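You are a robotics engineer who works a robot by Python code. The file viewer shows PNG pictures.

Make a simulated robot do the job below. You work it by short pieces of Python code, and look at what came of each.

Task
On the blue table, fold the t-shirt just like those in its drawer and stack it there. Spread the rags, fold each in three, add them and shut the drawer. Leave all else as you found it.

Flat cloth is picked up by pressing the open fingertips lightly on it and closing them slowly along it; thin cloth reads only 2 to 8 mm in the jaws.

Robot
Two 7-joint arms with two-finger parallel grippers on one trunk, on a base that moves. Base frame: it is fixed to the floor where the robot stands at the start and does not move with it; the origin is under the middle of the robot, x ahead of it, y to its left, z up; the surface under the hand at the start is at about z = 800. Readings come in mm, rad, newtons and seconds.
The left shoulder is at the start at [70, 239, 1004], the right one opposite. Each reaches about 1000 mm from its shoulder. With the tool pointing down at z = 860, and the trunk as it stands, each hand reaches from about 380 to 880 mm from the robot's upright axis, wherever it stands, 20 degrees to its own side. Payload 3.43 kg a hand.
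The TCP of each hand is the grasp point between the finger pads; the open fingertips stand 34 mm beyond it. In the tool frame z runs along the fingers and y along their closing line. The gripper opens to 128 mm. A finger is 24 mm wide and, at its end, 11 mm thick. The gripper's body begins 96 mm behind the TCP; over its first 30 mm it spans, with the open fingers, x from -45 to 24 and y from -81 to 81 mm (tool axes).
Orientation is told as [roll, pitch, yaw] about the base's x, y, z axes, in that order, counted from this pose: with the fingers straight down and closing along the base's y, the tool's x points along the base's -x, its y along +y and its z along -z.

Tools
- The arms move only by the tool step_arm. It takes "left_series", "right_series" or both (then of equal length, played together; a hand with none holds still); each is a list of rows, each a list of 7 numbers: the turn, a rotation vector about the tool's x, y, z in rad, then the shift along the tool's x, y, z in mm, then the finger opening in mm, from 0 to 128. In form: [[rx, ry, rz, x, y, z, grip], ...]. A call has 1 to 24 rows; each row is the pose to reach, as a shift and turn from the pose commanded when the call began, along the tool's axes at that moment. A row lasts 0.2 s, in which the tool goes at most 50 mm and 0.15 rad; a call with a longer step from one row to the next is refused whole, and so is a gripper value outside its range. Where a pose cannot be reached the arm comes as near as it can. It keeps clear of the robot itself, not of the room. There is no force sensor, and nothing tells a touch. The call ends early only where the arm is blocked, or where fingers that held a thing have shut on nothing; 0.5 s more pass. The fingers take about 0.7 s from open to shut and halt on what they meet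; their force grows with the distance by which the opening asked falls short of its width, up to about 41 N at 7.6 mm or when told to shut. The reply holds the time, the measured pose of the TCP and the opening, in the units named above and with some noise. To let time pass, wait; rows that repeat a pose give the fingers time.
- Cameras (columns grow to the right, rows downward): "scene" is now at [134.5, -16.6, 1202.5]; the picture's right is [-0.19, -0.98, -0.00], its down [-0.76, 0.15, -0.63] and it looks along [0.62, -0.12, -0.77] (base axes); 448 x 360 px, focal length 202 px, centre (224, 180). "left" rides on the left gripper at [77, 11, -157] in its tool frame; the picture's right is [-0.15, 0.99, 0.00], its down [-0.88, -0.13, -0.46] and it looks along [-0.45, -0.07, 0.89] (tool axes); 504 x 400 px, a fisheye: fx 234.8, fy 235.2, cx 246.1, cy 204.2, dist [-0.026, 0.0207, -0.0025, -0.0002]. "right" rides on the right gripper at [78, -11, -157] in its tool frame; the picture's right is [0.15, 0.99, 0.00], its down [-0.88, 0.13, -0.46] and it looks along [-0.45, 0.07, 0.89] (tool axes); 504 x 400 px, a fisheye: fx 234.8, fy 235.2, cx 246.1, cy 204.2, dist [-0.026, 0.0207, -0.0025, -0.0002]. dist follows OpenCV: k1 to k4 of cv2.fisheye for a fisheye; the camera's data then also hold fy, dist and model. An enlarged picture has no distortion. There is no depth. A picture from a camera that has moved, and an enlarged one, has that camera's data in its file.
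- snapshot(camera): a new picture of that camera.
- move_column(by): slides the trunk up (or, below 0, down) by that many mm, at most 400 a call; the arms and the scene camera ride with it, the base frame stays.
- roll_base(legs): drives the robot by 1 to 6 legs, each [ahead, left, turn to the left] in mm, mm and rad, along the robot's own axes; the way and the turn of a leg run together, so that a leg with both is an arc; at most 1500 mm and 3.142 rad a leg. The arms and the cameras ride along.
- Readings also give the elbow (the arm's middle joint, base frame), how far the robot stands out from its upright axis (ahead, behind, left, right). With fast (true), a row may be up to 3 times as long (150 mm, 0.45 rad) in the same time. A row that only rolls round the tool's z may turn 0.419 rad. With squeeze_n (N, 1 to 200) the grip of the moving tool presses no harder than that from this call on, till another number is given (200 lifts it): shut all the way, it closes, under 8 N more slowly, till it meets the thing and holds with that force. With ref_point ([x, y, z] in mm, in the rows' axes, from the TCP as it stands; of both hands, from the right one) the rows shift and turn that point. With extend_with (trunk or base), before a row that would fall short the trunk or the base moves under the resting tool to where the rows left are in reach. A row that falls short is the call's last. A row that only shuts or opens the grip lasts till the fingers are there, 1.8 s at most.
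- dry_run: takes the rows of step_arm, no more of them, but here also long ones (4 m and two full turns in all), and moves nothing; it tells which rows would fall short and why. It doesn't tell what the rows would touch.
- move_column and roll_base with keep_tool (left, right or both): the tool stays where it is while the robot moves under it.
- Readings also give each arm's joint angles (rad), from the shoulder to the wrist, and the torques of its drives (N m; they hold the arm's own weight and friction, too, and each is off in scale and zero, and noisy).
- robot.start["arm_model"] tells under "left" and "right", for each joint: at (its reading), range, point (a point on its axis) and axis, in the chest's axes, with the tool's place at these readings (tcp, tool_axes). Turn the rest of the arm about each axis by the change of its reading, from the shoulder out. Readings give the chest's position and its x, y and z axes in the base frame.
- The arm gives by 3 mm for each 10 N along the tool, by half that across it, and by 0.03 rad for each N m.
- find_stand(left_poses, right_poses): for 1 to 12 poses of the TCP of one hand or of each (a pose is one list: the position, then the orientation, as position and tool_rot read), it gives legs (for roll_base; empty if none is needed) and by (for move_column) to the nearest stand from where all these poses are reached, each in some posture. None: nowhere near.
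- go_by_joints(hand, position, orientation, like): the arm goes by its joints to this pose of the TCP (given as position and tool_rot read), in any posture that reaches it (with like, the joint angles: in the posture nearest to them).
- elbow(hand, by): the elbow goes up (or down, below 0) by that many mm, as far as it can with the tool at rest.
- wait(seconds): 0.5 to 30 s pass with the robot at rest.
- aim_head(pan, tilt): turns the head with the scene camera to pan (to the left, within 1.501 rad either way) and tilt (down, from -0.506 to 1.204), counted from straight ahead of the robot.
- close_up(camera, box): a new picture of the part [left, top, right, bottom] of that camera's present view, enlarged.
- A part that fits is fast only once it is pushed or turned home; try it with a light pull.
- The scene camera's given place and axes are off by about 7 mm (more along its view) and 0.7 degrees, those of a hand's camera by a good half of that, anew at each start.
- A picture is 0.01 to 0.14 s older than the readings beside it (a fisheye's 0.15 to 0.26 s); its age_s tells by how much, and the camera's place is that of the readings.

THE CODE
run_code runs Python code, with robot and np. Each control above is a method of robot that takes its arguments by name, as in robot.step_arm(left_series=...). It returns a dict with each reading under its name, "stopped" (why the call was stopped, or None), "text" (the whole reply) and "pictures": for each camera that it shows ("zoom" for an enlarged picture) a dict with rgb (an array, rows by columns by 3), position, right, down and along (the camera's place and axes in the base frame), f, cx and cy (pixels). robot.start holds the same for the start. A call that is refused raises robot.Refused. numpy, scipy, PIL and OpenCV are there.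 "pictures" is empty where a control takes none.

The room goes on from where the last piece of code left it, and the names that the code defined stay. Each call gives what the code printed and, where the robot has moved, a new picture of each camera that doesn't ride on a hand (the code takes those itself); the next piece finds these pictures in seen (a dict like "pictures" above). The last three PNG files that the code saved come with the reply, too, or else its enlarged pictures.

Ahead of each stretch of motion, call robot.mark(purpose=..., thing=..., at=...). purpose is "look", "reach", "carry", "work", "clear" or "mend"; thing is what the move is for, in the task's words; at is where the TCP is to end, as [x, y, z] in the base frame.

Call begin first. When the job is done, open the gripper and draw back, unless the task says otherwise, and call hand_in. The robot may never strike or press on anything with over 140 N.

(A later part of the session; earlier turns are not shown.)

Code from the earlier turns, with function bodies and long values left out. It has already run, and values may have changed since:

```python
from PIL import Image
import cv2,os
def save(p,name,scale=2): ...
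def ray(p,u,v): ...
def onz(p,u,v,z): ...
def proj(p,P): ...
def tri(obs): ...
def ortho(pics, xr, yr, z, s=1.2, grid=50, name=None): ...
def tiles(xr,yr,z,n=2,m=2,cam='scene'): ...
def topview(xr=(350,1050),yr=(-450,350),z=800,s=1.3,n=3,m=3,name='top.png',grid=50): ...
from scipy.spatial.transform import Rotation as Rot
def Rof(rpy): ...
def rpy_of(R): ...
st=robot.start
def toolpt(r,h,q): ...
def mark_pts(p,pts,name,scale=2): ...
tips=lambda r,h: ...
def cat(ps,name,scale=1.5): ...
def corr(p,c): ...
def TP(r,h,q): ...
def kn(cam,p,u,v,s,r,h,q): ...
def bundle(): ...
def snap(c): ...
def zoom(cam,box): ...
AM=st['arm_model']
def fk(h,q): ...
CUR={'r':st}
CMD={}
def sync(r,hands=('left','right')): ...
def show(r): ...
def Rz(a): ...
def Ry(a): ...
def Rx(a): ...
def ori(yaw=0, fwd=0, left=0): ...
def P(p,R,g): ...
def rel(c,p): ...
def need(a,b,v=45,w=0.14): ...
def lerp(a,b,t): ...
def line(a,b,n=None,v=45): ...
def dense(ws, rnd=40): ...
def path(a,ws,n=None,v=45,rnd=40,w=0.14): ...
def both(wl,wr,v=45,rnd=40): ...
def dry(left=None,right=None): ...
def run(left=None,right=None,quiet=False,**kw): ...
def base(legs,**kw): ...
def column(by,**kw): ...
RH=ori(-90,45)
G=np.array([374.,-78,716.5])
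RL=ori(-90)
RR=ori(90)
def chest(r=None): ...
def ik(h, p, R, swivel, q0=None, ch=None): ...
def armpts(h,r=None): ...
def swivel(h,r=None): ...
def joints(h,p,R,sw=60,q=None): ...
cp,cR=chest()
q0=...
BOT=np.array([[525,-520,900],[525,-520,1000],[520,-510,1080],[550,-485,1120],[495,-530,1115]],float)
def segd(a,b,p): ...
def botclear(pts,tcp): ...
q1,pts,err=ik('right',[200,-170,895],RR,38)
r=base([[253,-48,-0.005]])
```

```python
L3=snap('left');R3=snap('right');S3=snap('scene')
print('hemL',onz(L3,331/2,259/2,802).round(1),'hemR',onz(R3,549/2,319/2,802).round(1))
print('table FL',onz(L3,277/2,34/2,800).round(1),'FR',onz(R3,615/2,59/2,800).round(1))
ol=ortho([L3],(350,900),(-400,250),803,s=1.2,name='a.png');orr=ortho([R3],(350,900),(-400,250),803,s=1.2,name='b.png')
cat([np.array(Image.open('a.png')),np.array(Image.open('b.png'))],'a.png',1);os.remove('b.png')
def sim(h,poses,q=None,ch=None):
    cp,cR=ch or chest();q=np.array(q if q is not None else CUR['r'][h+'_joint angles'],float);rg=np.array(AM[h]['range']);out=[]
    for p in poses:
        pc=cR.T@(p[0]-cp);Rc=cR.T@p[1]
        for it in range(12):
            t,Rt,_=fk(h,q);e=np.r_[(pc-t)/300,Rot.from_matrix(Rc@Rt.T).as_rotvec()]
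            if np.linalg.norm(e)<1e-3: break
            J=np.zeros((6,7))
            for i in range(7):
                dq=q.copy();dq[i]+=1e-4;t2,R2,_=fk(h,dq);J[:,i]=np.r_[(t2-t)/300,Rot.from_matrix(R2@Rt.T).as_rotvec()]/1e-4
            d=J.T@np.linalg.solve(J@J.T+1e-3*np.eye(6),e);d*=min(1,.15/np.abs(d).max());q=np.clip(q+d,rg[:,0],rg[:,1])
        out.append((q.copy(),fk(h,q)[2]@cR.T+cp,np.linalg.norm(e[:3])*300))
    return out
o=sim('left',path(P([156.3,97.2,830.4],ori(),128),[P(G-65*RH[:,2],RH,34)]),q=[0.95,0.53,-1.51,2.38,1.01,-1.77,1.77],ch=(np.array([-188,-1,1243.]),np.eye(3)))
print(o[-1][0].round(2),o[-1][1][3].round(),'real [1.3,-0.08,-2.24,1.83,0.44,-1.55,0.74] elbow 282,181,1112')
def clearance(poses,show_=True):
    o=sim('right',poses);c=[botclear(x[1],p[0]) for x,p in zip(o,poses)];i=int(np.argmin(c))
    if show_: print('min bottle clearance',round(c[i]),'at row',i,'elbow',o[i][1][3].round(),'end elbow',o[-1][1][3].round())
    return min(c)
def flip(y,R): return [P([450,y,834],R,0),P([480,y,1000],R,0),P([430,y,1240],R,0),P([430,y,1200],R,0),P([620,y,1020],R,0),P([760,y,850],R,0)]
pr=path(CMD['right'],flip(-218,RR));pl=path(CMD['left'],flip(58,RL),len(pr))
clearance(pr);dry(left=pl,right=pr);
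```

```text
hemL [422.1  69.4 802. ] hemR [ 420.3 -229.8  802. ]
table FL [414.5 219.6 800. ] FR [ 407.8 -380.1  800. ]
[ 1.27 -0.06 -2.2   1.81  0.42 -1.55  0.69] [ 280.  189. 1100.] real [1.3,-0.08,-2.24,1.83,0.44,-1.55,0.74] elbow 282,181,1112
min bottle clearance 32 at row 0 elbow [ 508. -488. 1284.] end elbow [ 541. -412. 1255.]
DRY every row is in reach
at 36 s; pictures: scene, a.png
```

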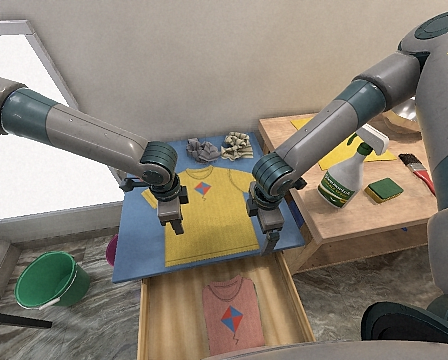

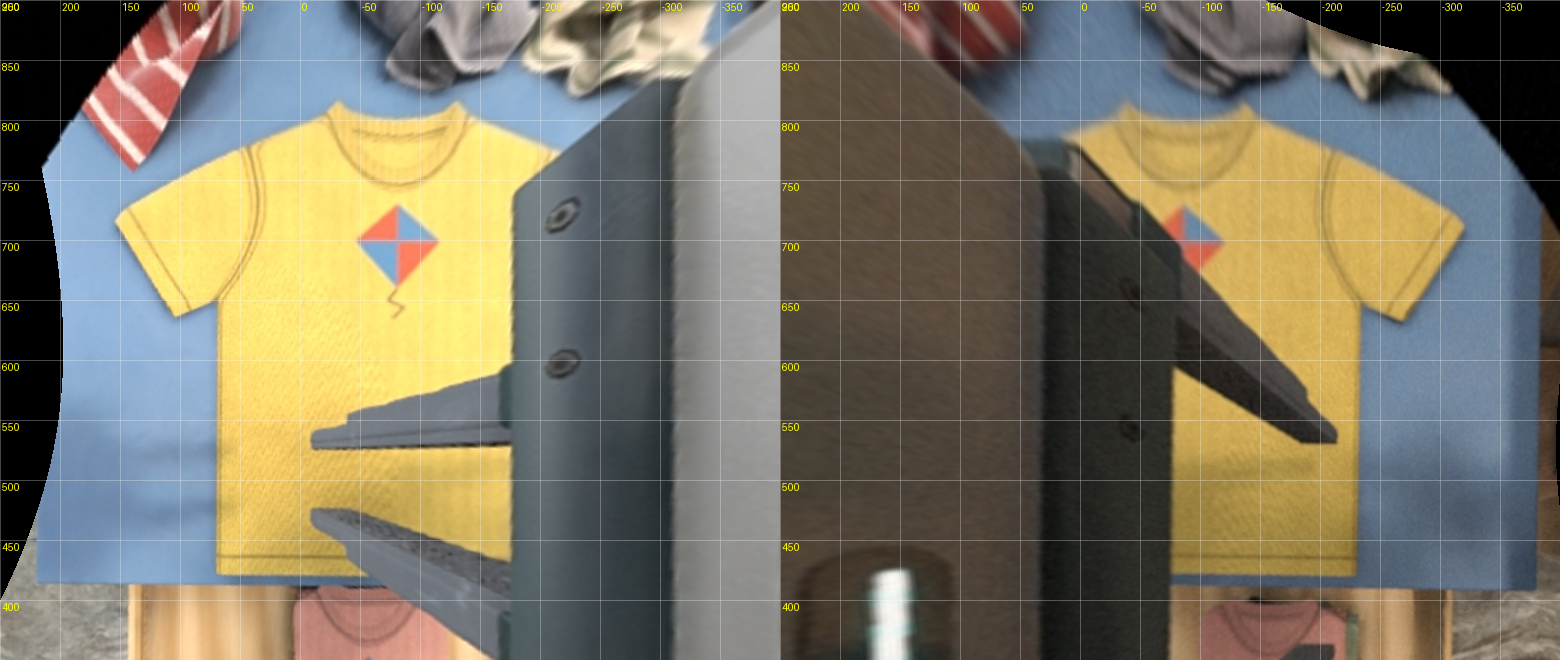

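```python
robot.mark(purpose='reach',thing='t-shirt hem',at=[450,-217,835])
r=robot.elbow(hand='right',by=55);sync(r);show(r);print(swivel('right'))
gl=np.array([451.,56.5,835]);gr=np.array([449.5,-217,835])
pp=both([P(gl+[0,0,22],RL,40),P(gl,RL,40)],[P(gr+[0,0,22],RR,40),P(gr,RR,40)],v=22,rnd=10)
r=run(**pp)
print(r['left_joint torques'],r['right_joint torques'])
a=zoom('left',[190,140,310,260]);b=zoom('right',[190,140,310,260]);cat([a,b],'a.png')
```

```text
t 37.0 stopped None base [57.9, -47.6, -0.009] chest z 1244.5
  left [507.2, 8.1, 915.0] [-0.002, -0.002, -1.58] w 33.8 elb [540.0, 299.0, 1324.0] q [1.8, 0.33, -2.13, 2.17, 1.48, -1.04, 0.23] dev [0.0, 0.0, 0.0]
  right [449.6, -221.8, 894.8] [0.002, -0.002, 1.559] w 128.0 elb [504.0, -450.0, 1375.0] q [1.97, 0.42, -2.51, 2.42, 1.21, -0.8, 0.39] dev [0.0, 0.0, 0.0]
45.29608734741177
t 39.0 stopped None base [57.9, -47.6, -0.009] chest z 1243.3
  left [450.9, 56.9, 836.9] [-0.005, -0.004, -1.572] w 38.1 elb [534.0, 340.0, 1240.0] q [1.61, 0.42, -2.2, 2.3, 1.16, -1.09, 0.4] dev [-0.1, 0.4, 1.9]
  right [449.7, -216.7, 836.3] [0.0, 0.002, 1.569] w 39.7 elb [511.0, -479.0, 1277.0] q [1.72, 0.51, -2.38, 2.34, 1.1, -0.97, 0.35] dev [0.2, 0.3, 1.3]
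[14.06, 0.71, 4.34, 1.63, -0.27, 0.06, 0.26] [20.93, 0.43, 4.23, 1.89, 0.22, 0.15, 0.01]
at 39 s; pictures: scene, a.png
```

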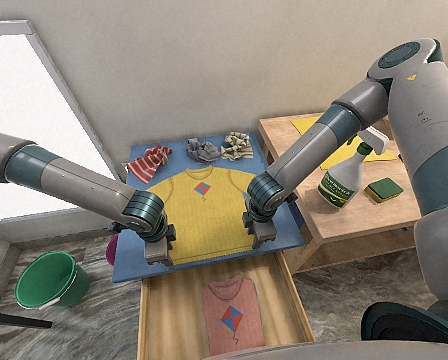

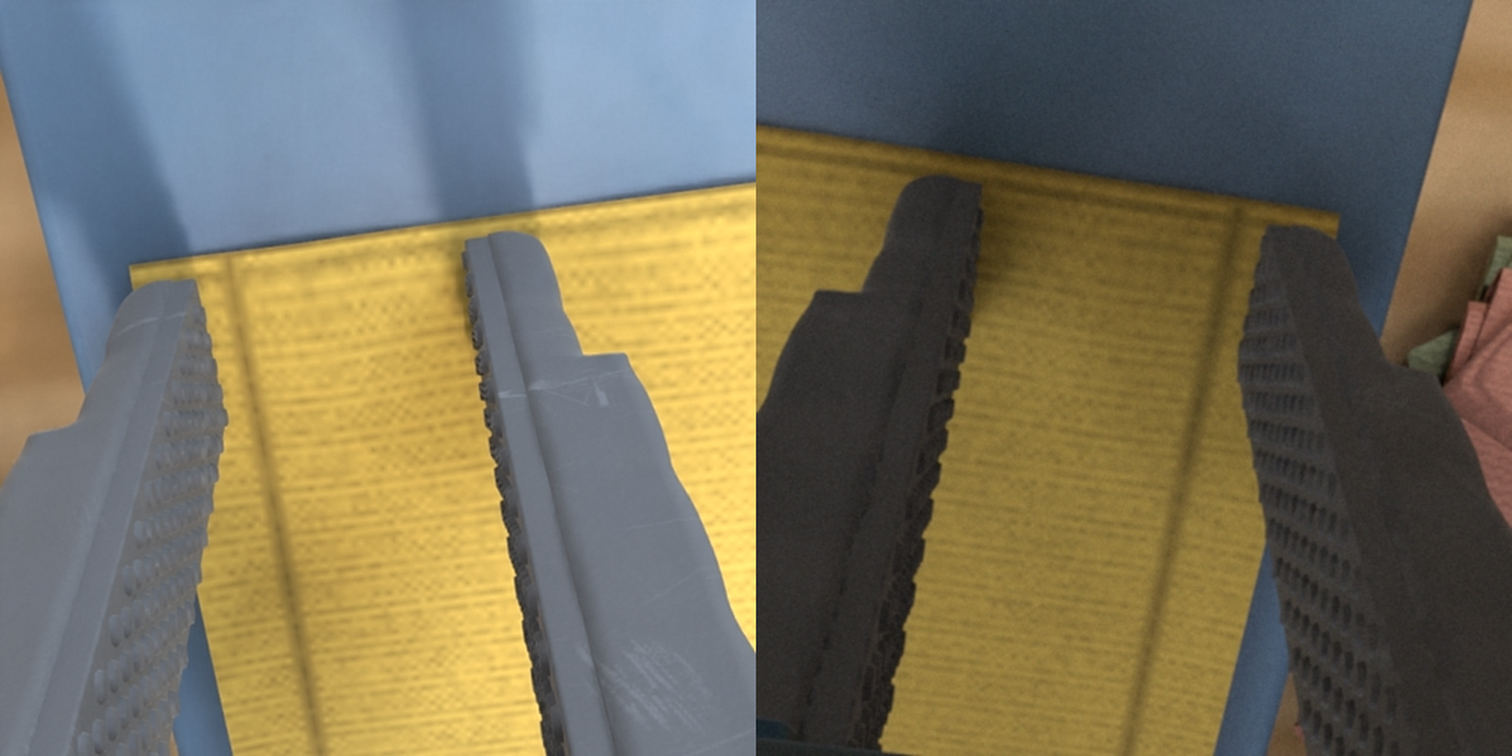

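```python
def closing(h,dz=0,step=8,shift=(0,0,0)):
    p,R,g=CMD[h];n=int(np.ceil(g/step));return [P(p+[0,0,dz]+np.array(shift)*(i+1)/n,R,g*(1-(i+1)/n)) for i in range(n)]
def hands(name='a.png',box=(190,140,310,260)):
    a=zoom('left',box);b=zoom('right',box);cat([a,b],name);return a,b
r=run(left=closing('left',-1),right=closing('right',-1))
hands();
```

```text
t 41.2 stopped None base [57.9, -47.6, -0.009] chest z 1243.1
  left [450.6, 56.8, 836.9] [0.002, -0.004, -1.569] w 3.4 elb [535.0, 340.0, 1239.0] q [1.61, 0.42, -2.2, 2.3, 1.15, -1.1, 0.4] dev [-0.4, 0.3, 2.9]
  right [449.5, -216.4, 836.3] [-0.003, 0.002, 1.576] w 3.4 elb [509.0, -485.0, 1269.0] q [1.7, 0.52, -2.35, 2.34, 1.1, -1.0, 0.33] dev [0.0, 0.6, 2.3]
at 41 s; pictures: scene, a.png
```

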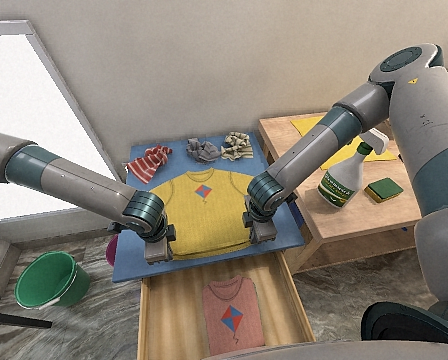

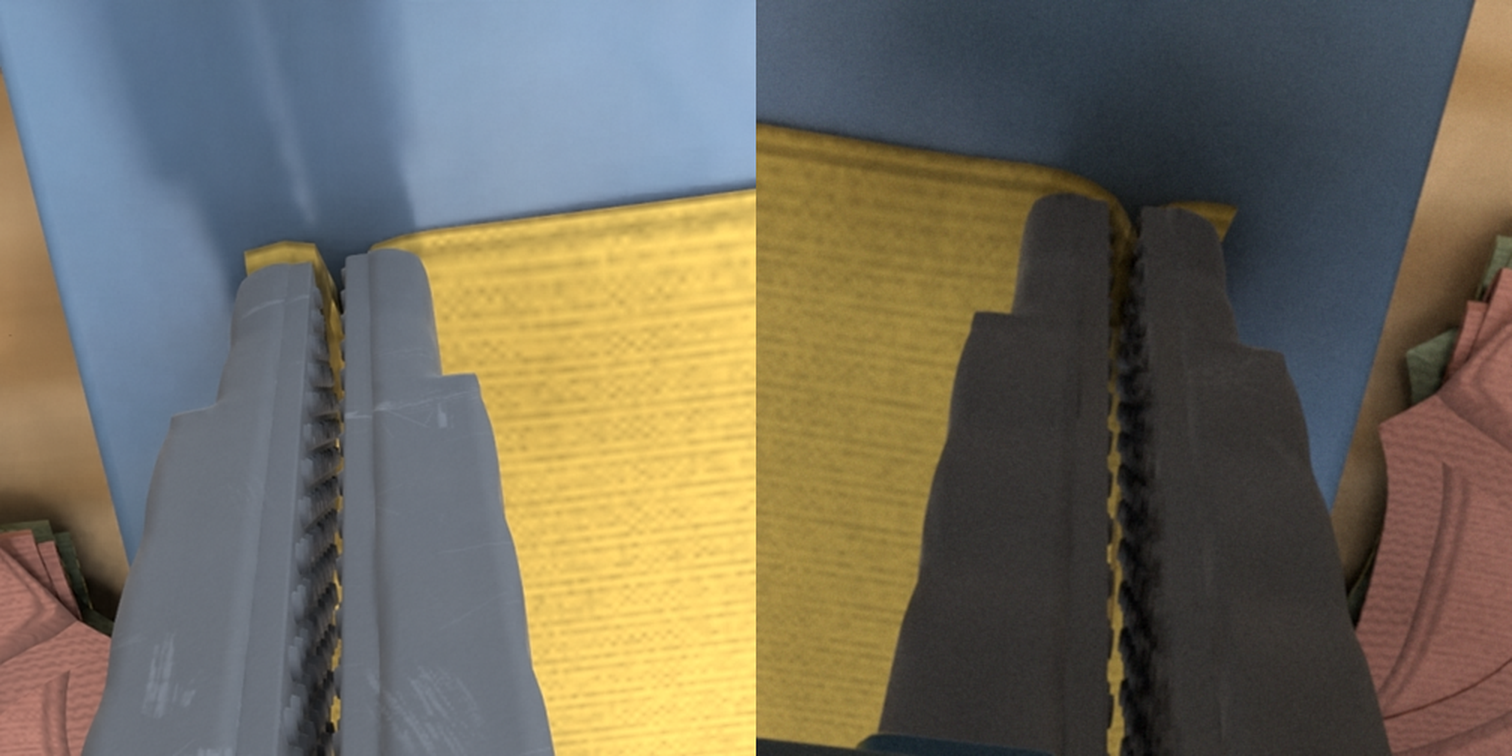

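```python
robot.mark(purpose='work',thing='t-shirt (turn it over)',at=[430,-217,1205])
def two(ws,yl,yr,v=35,rnd=60,g=0):
    return both([P([x,yl,z],ori(-90,t),g) for x,z,t in ws],[P([x,yr,z],ori(90,t),g) for x,z,t in ws],v=v,rnd=rnd)
pp=two([(455,900,0),(465,1030,0),(430,1205,0)],57,-217.5,v=30)
r=run(**pp);print(swivel('left'),swivel('right'))
save(snap('scene'),'b.png');cat([snap('left'),snap('right')],'a.png')
```

```text
t 45.3 stopped None base [57.9, -47.6, -0.009] chest z 1242.9
  left [428.8, 56.8, 1204.6] [0.004, 0.0, -1.569] w 3.4 elb [418.0, 391.0, 1493.0] q [2.3, 0.56, -1.73, 2.31, 2.19, -1.36, 0.06] dev [-1.2, -0.2, -0.4]
  right [429.1, -216.9, 1205.0] [-0.003, 0.003, 1.574] w 3.4 elb [373.0, -548.0, 1482.0] q [2.36, 0.72, -1.81, 2.35, 2.2, -1.4, -0.08] dev [-0.9, 0.6, 0.0]
68.41483973265692 71.5485599056121
at 46 s; pictures: scene, b.png, a.png
```

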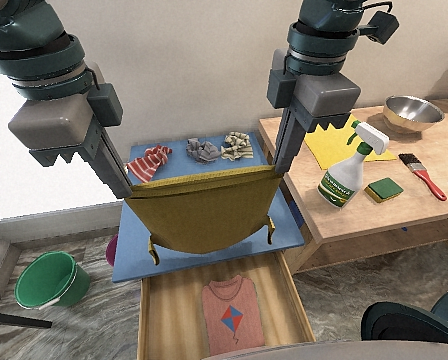

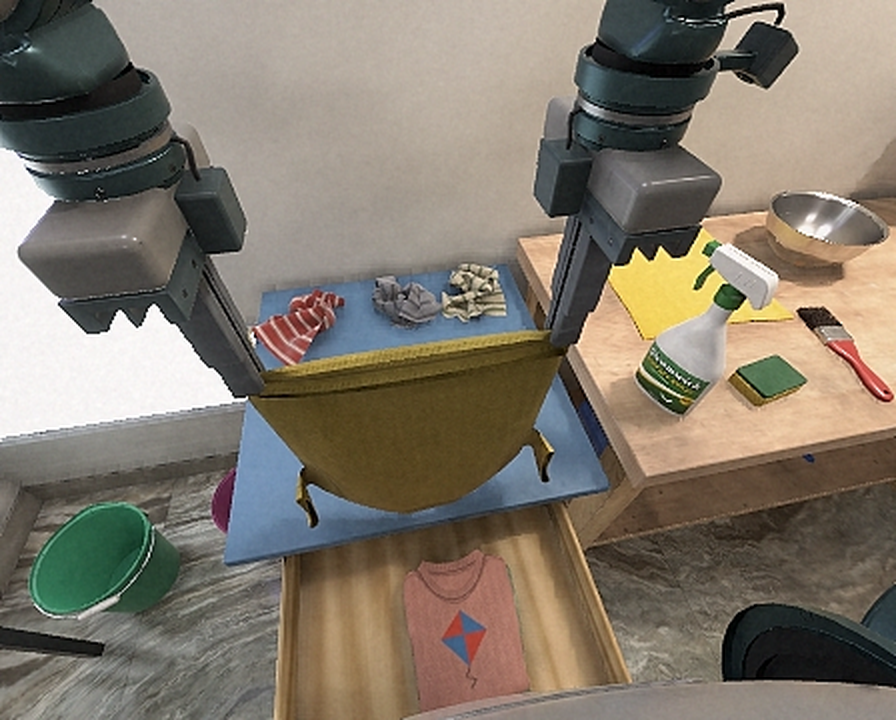

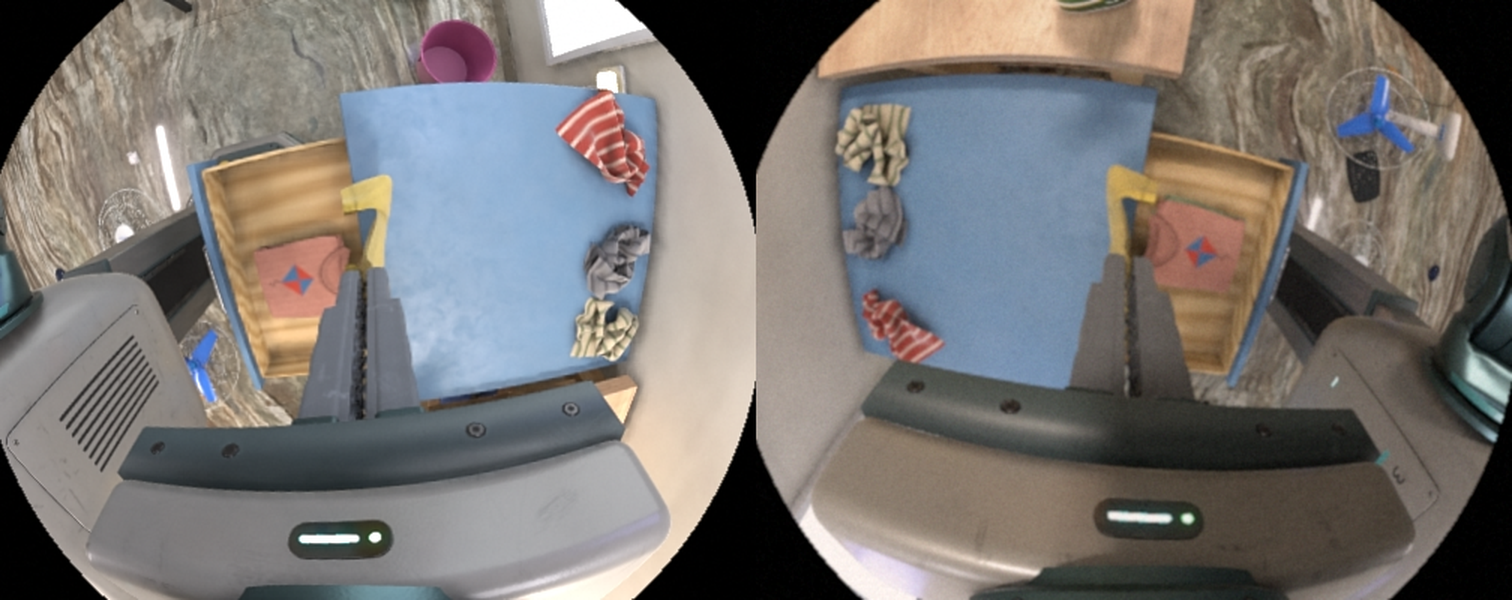

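```python
a=zoom('scene',[115,150,300,280]);save(a,'b.png');h1,h2=hands('a.png',(200,95,300,195))
S4=snap('scene')
print(tri([(S4,312/2,526/2),(snap('left'),343/1.5,212/1.5)]))
for z in(820,850,900,950):print(z,onz(S4,395/2,513/2,z).round())
```

```text
(array([393.5,  63.1, 931.3]), [6.3, 6.3])
820 [425. -28. 820.]
850 [414. -30. 850.]
900 [396. -33. 900.]
950 [378. -36. 950.]
at 48 s; pictures: b.png, a.png
```

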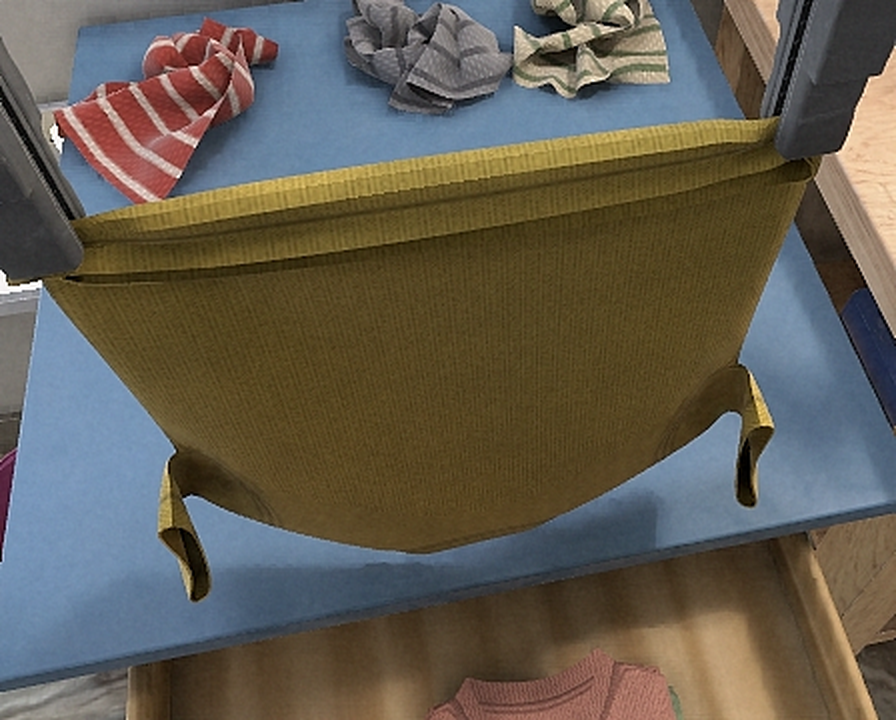

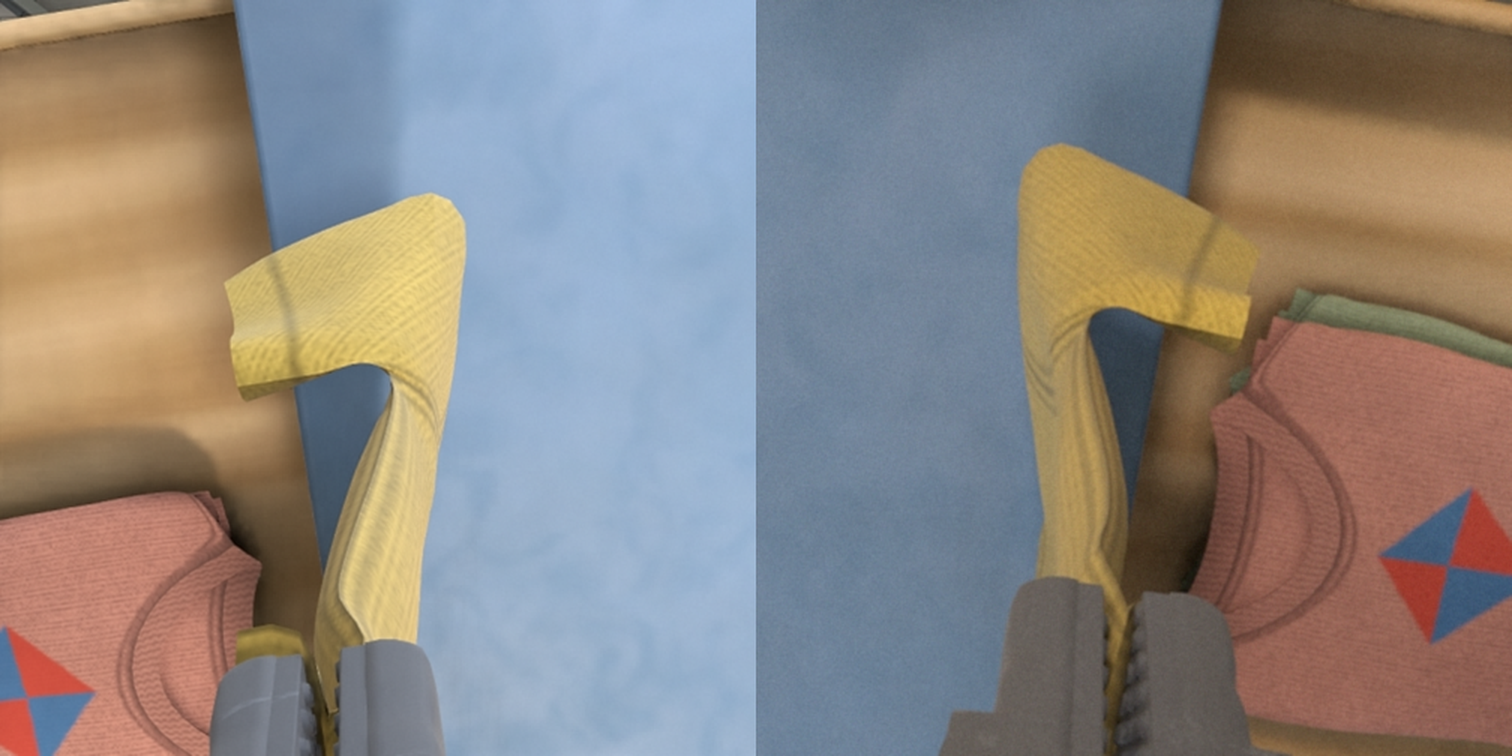

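```python
def T(tip,R,g): return P(np.array(tip,float)-34*R[:,2],R,g)
def tipof(h): return CMD[h][0]+34*CMD[h][1][:,2]
def two(ws,yl,yr,v=35,rnd=60,g=0):
    return both([T([x,yl,z],ori(-90,t),g) for x,z,t in ws],[T([x,yr,z],ori(90,t),g) for x,z,t in ws],v=v,rnd=rnd)
def clear_sw(poses,sw=72,every=2):
    q=CUR['r']['right_joint angles'];out=[]
    for p in poses[::every]+[poses[-1]]:
        q,pts,err=ik('right',p[0],p[1],sw,q0=q);out.append((round(botclear(pts,p[0])),round(err)))
    print('bottle clearance/ik err at swivel',sw,out)
pp=two([(388,1150,0),(395,1100,0),(500,1045,-5),(620,935,-10),(700,845,-15),(741,810,-15)],57,-217.5,v=30,rnd=40)
print(len(pp['left']));clear_sw(pp['right']);dry(**pp);
```

```text
19
bottle clearance/ik err at swivel 72 [(213, 0), (208, 1), (187, 0), (163, 0), (126, 0), (92, 0), (63, 0), (36, 0), (17, 0), (21, 0), (21, 0)]
DRY every row is in reach
at 48 s; pictures: scene
```

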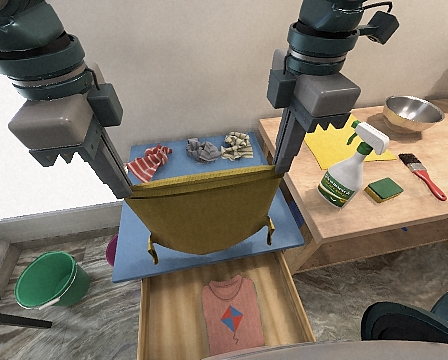

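```python
robot.mark(purpose='work',thing='t-shirt (turn it over)',at=[750,-217,843])
r=column(80,keep_tool='both')
pp=two([(388,1150,0),(395,1100,0),(500,1045,-5),(620,935,-10),(700,845,-15),(741,810,-15)],57,-217.5,v=30,rnd=40)
clear_sw(pp['right'])
r=run(**pp);print(swivel('left'),swivel('right'),botclear(armpts('right'),CMD['right'][0]))
pics,raw=topview((330,950),(-420,260),803,s=1.4);cat([snap('left'),snap('right')],'a.png')
```

```text
t 49.6 stopped None base [57.9, -47.6, -0.009] chest z 1323.3
  left [428.6, 57.1, 1204.4] [0.004, 0.0, -1.569] w 3.4 elb [451.0, 380.0, 1540.0] q [2.19, 0.54, -1.84, 2.42, 1.98, -1.24, 0.18] dev [0.0, 0.0, 0.0]
  right [428.8, -216.9, 1204.6] [-0.003, 0.003, 1.574] w 3.4 elb [406.0, -542.0, 1530.0] q [2.24, 0.7, -1.91, 2.47, 1.98, -1.27, 0.04] dev [0.0, 0.0, 0.0]
bottle clearance/ik err at swivel 72 [(213, 7), (207, 18), (186, 0), (171, 0), (137, 0), (107, 0), (82, 0), (60, 0), (46, 0), (59, 0), (59, 0)]
t 50.5 stopped None base [57.9, -47.6, -0.009] chest z 1323.3
  left [403.7, 57.2, 1191.5] [0.0, -0.003, -1.571] w 3.4 elb [455.0, 373.0, 1539.0] q [2.18, 0.52, -1.83, 2.5, 1.95, -1.2, 0.27] dev [-346.1, 0.2, 348.7]
  right [412.9, -217.2, 1195.3] [0.007, 0.0, 1.567] w 3.4 elb [408.0, -541.0, 1528.0] q [2.23, 0.7, -1.91, 2.52, 1.96, -1.25, 0.09] dev [-336.9, 0.3, 352.5]
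66.5168585414922 69.5473494845713 170.55439948448952
at 53 s; pictures: scene, top.png, a.png
```

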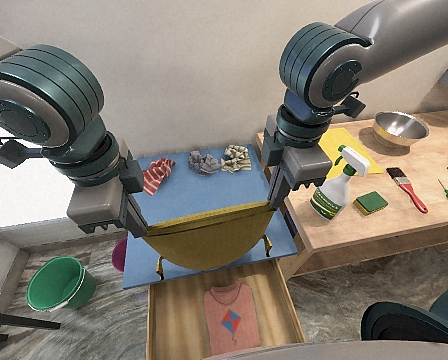

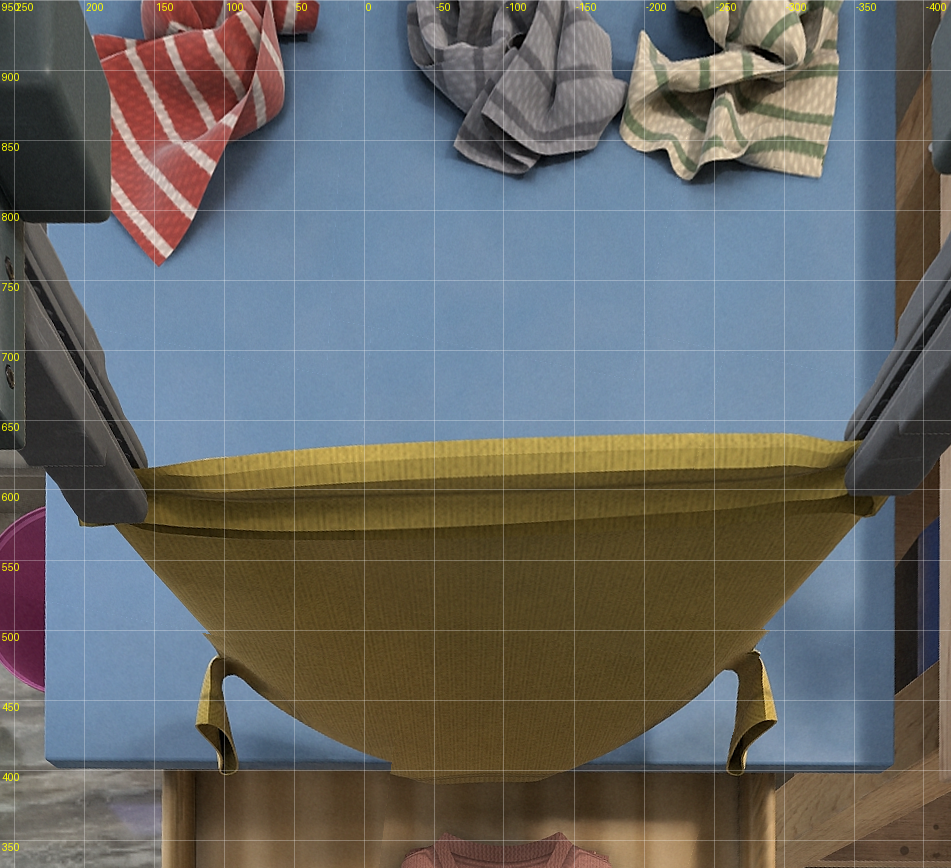

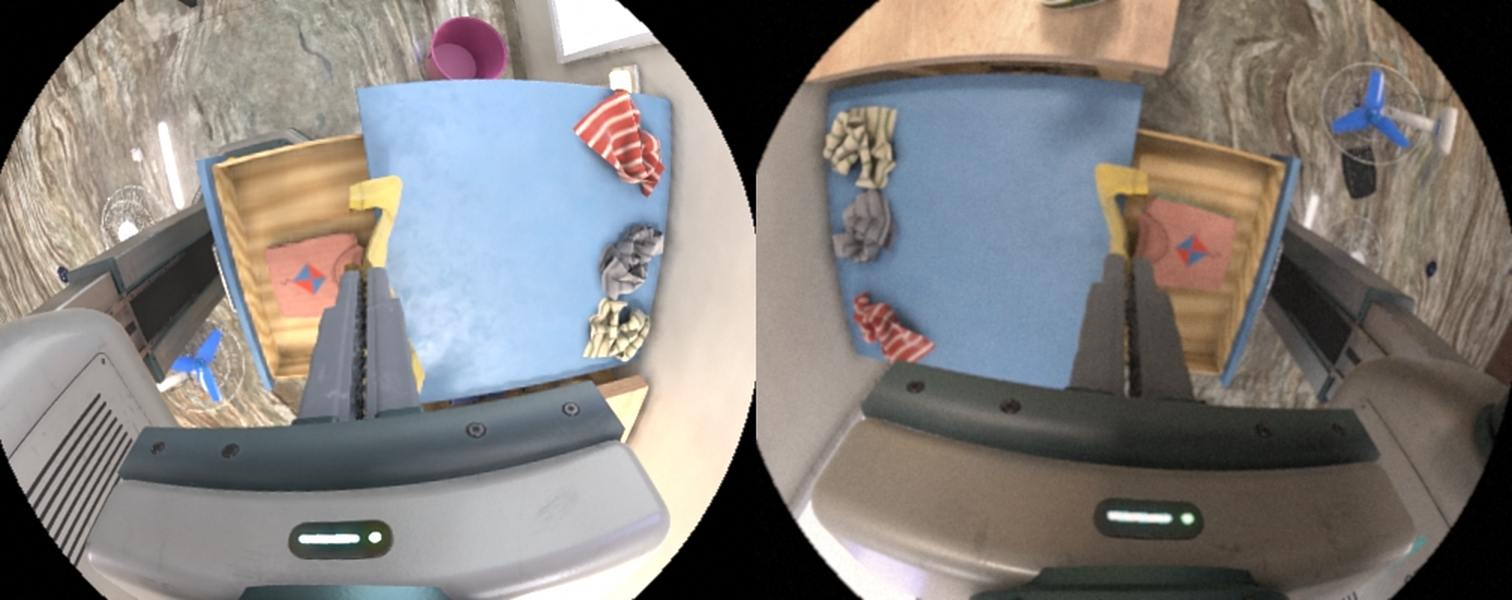

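```python
print({k:v for k,v in r.items() if k not in st and k!='text'})
KEYS=set(st.keys())
def dry(left=None,right=None,pr=True):
    kw={}
    for h,s in(('left',left),('right',right)):
        if s:
            idx=np.unique(np.linspace(0,len(s)-1,min(24,len(s))).round().astype(int));kw[h+'_series']=[rel(CMD[h],s[i]) for i in idx]
    r=robot.dry_run(**kw);ok='short' not in r['text']
    if pr or not ok: print('DRY',r['text'])
    return ok
def run(left=None,right=None,quiet=False,check=True,**kw):
    S={h:s for h,s in(('left',left),('right',right)) if s};n=max(len(s) for s in S.values())
    S={h:s+[s[-1]]*(n-len(s)) for h,s in S.items()};k=int(np.ceil(n/24));cuts=np.linspace(0,n,k+1).round().astype(int)
    if check and not dry(**S,pr=False): raise RuntimeError('dry run falls short; nothing moved')
    for i,j in zip(cuts[:-1],cuts[1:]):
        r=robot.step_arm(**{h+'_series':[rel(CMD[h],p) for p in s[i:j]] for h,s in S.items()},**kw)
        for h,s in S.items(): CMD[h]=s[j-1]
        CUR['r']=r;extra={k:v for k,v in r.items() if k not in KEYS}
        if extra: print('NOTE',extra)
        if r['stopped'] or any('short' in k for k in extra):
            print('STOPPED',r['stopped']);sync(r,S.keys());show(r);raise RuntimeError('stopped')
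    if not quiet: show(r);print('  swivel',round(swivel('left')),round(swivel('right')),'bottle',round(botclear(armpts('right'),CMD['right'][0])))
    return r
sync(r)
pp=two([(398,1135,-8),(402,1100,-10),(500,1045,-10),(620,935,-12),(700,845,-15),(741,810,-15)],57,-217.5,v=28,rnd=40)
r=run(**pp)
pics,raw=topview((330,950),(-420,260),803,s=1.4);cat([snap('left'),snap('right')],'a.png')
```

```text
{'right hand out of reach, approached as far as the arm can': 'row 1 (row 1: joint 4 at its end (1 is at the shoulder); short by 10.0 mm and 0.0 rad)', "left joints allow a turn about the tool's z of": [3.491, -3.491], "right joints allow a turn about the tool's z of": [3.316, -3.316]}
NOTE {"left joints allow a turn about the tool's z of": [1.92, -4.014], "right joints allow a turn about the tool's z of": [4.189, -1.92]}
t 61.8 stopped None base [57.9, -47.6, -0.009] chest z 1324.1
  left [749.3, 57.8, 842.1] [-0.26, 0.002, -1.572] w 3.4 elb [548.0, 220.0, 1223.0] q [1.36, 0.14, -2.0, 0.8, 1.91, -1.3, -0.96] dev [-0.5, 0.8, -0.7]
  right [751.8, -216.7, 844.0] [0.255, 0.0, 1.573] w 3.4 elb [540.0, -360.0, 1229.0] q [1.38, 0.23, -2.01, 0.84, 1.9, -1.29, -1.02] dev [2.0, 0.8, 1.2]
  swivel 69 67 bottle 66
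at 62 s; pictures: scene, top.png, a.png
```

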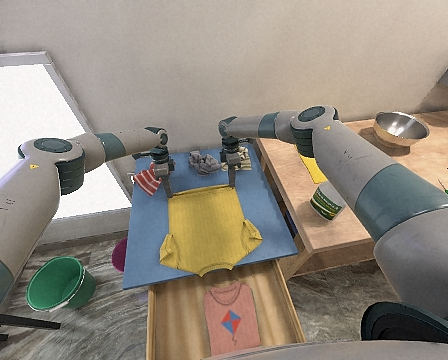

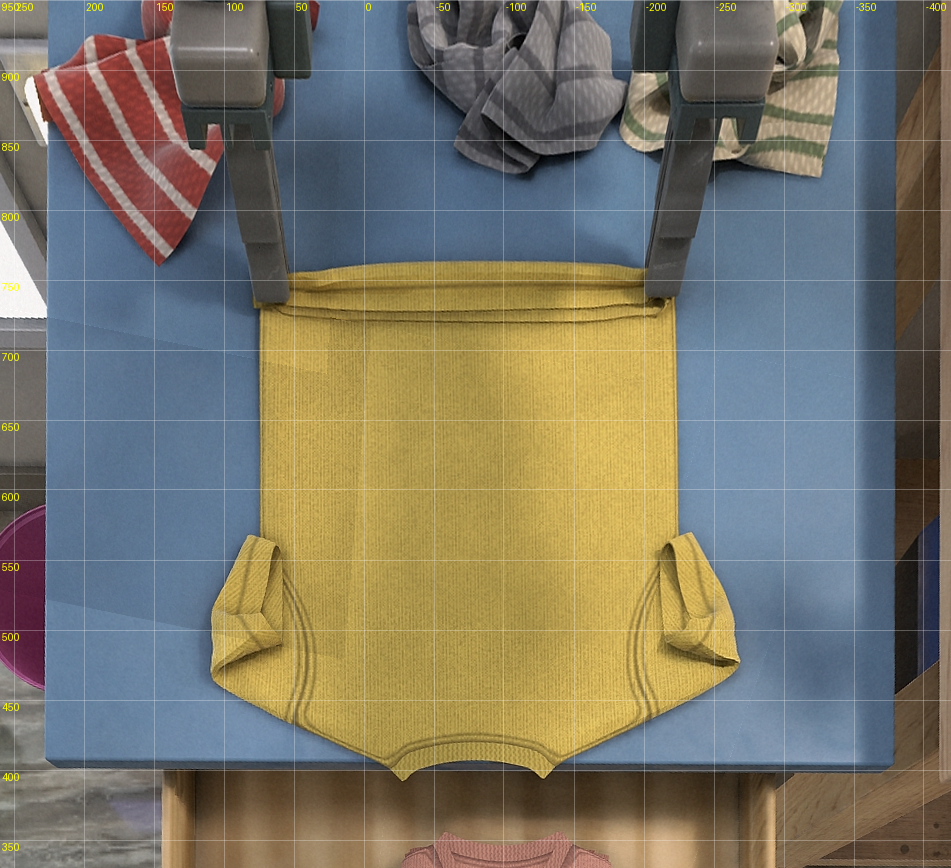

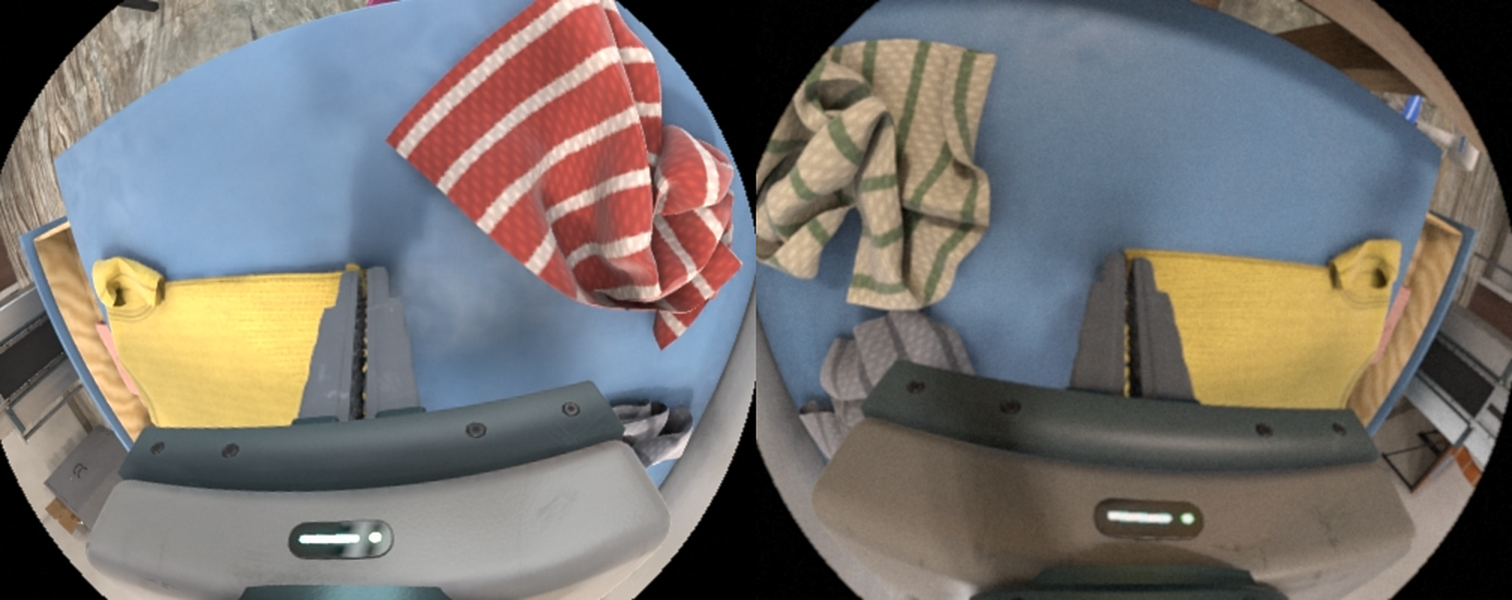

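```python
robot.mark(purpose='clear',thing='t-shirt hem',at=[775,-217,900])
pp={}
for h,y,yaw in(('left',57,-90),('right',-217.5,90)):
    pp[h]=[T([748,y,811],ori(yaw,-12),14),T([758,y,815],ori(yaw,-8),28),T([772,y,822],ori(yaw,-4),36),T([785,y,840],ori(yaw,0),40),T([780,y,875],ori(yaw,0),40)]
r=run(**pp)
pics,raw=topview((330,950),(-420,260),803,s=1.4);cat([snap('left'),snap('right')],'a.png')
```

```text
NOTE {"left joints allow a turn about the tool's z of": [2.269, -3.84], "right joints allow a turn about the tool's z of": [3.84, -2.094]}
t 64.0 stopped None base [57.9, -47.6, -0.009] chest z 1324.8
  left [779.5, 57.7, 908.5] [-0.002, 0.007, -1.573] w 40.3 elb [553.0, 267.0, 1295.0] q [1.54, 0.25, -2.06, 1.15, 1.75, -1.11, -0.7] dev [-0.5, 0.7, -0.5]
  right [780.5, -216.4, 911.0] [-0.004, 0.0, 1.572] w 39.4 elb [539.0, -409.0, 1301.0] q [1.55, 0.35, -2.07, 1.19, 1.75, -1.09, -0.77] dev [0.5, 1.1, 2.0]
  swivel 65 65 bottle 91
at 64 s; pictures: scene, top.png, a.png
```

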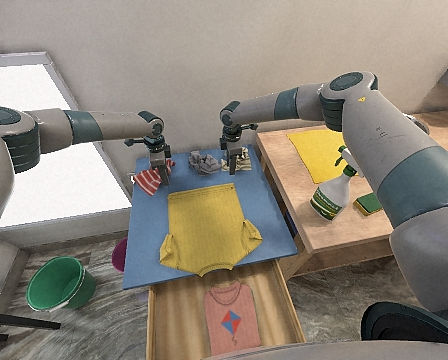

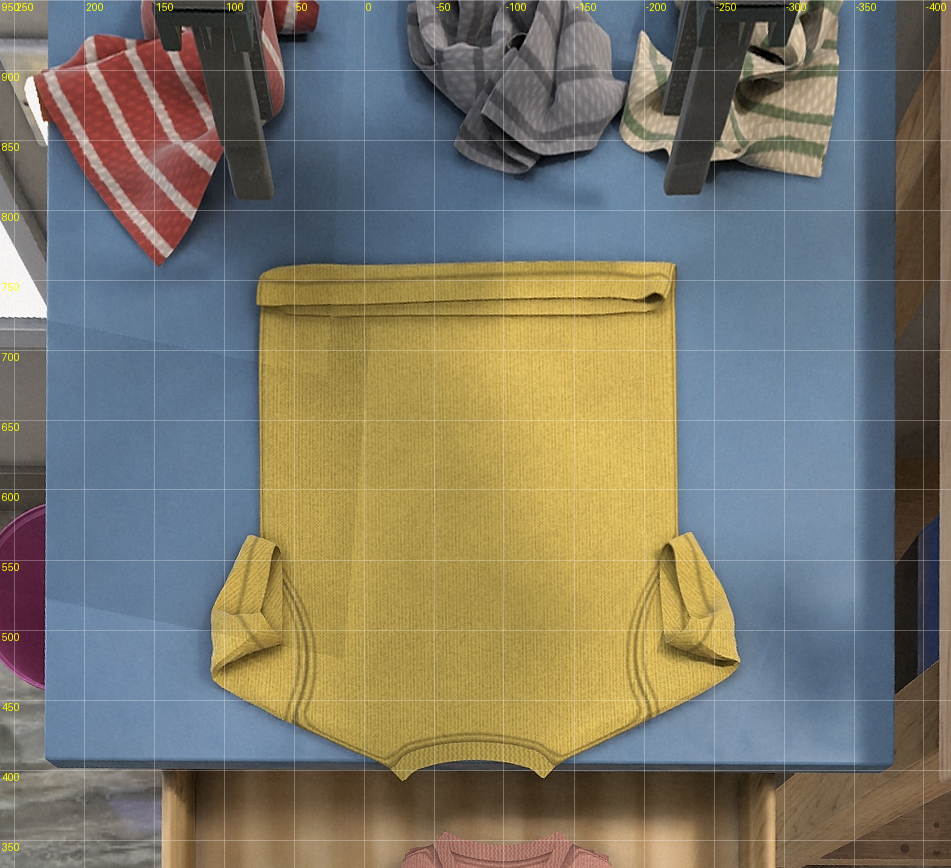

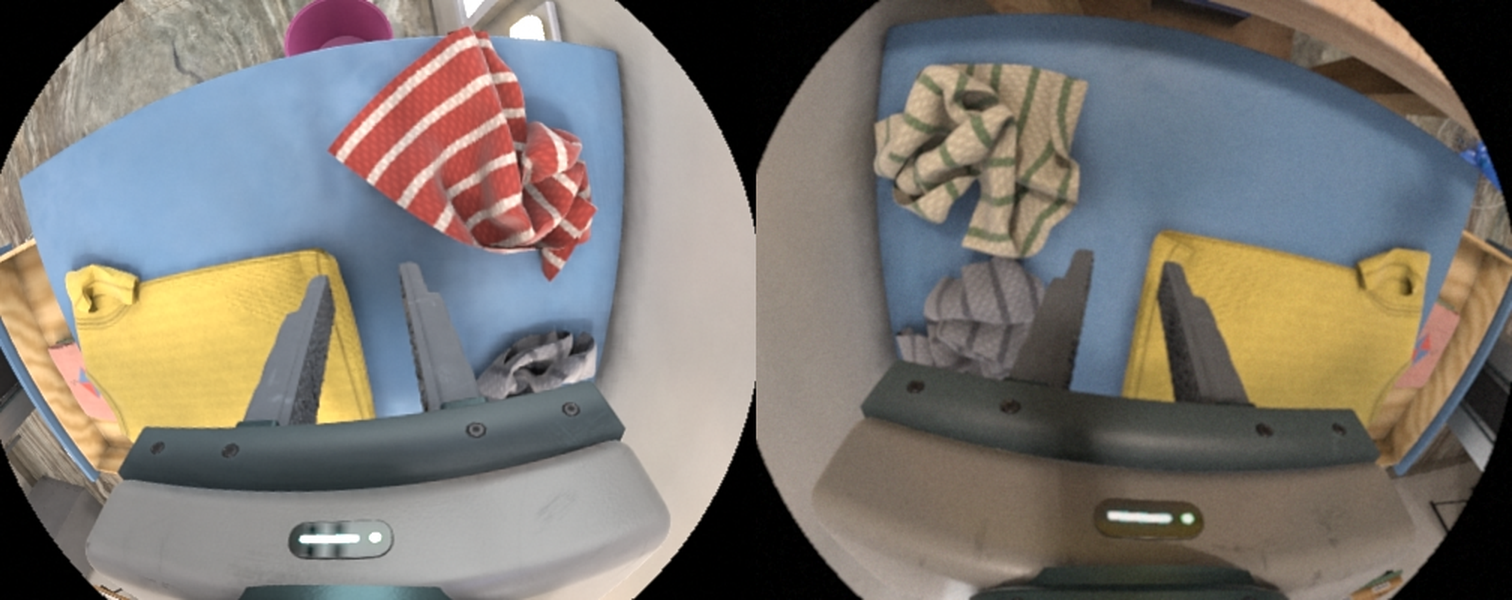

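```python
a=zoom('scene',[162,178,202,208]);b=zoom('scene',[202,175,242,205]);cat([a,b],'a.png',1.7)
c_=zoom('scene',[152,228,192,278]);d_=zoom('scene',[228,215,270,262]);cat([c_,d_],'b.png',1.7)
hl=zoom('left',[160,140,280,260]);hr=zoom('right',[220,130,340,250]);cat([hl,hr],'c.png')
```

```text
at 64 s; pictures: a.png, b.png, c.png
```

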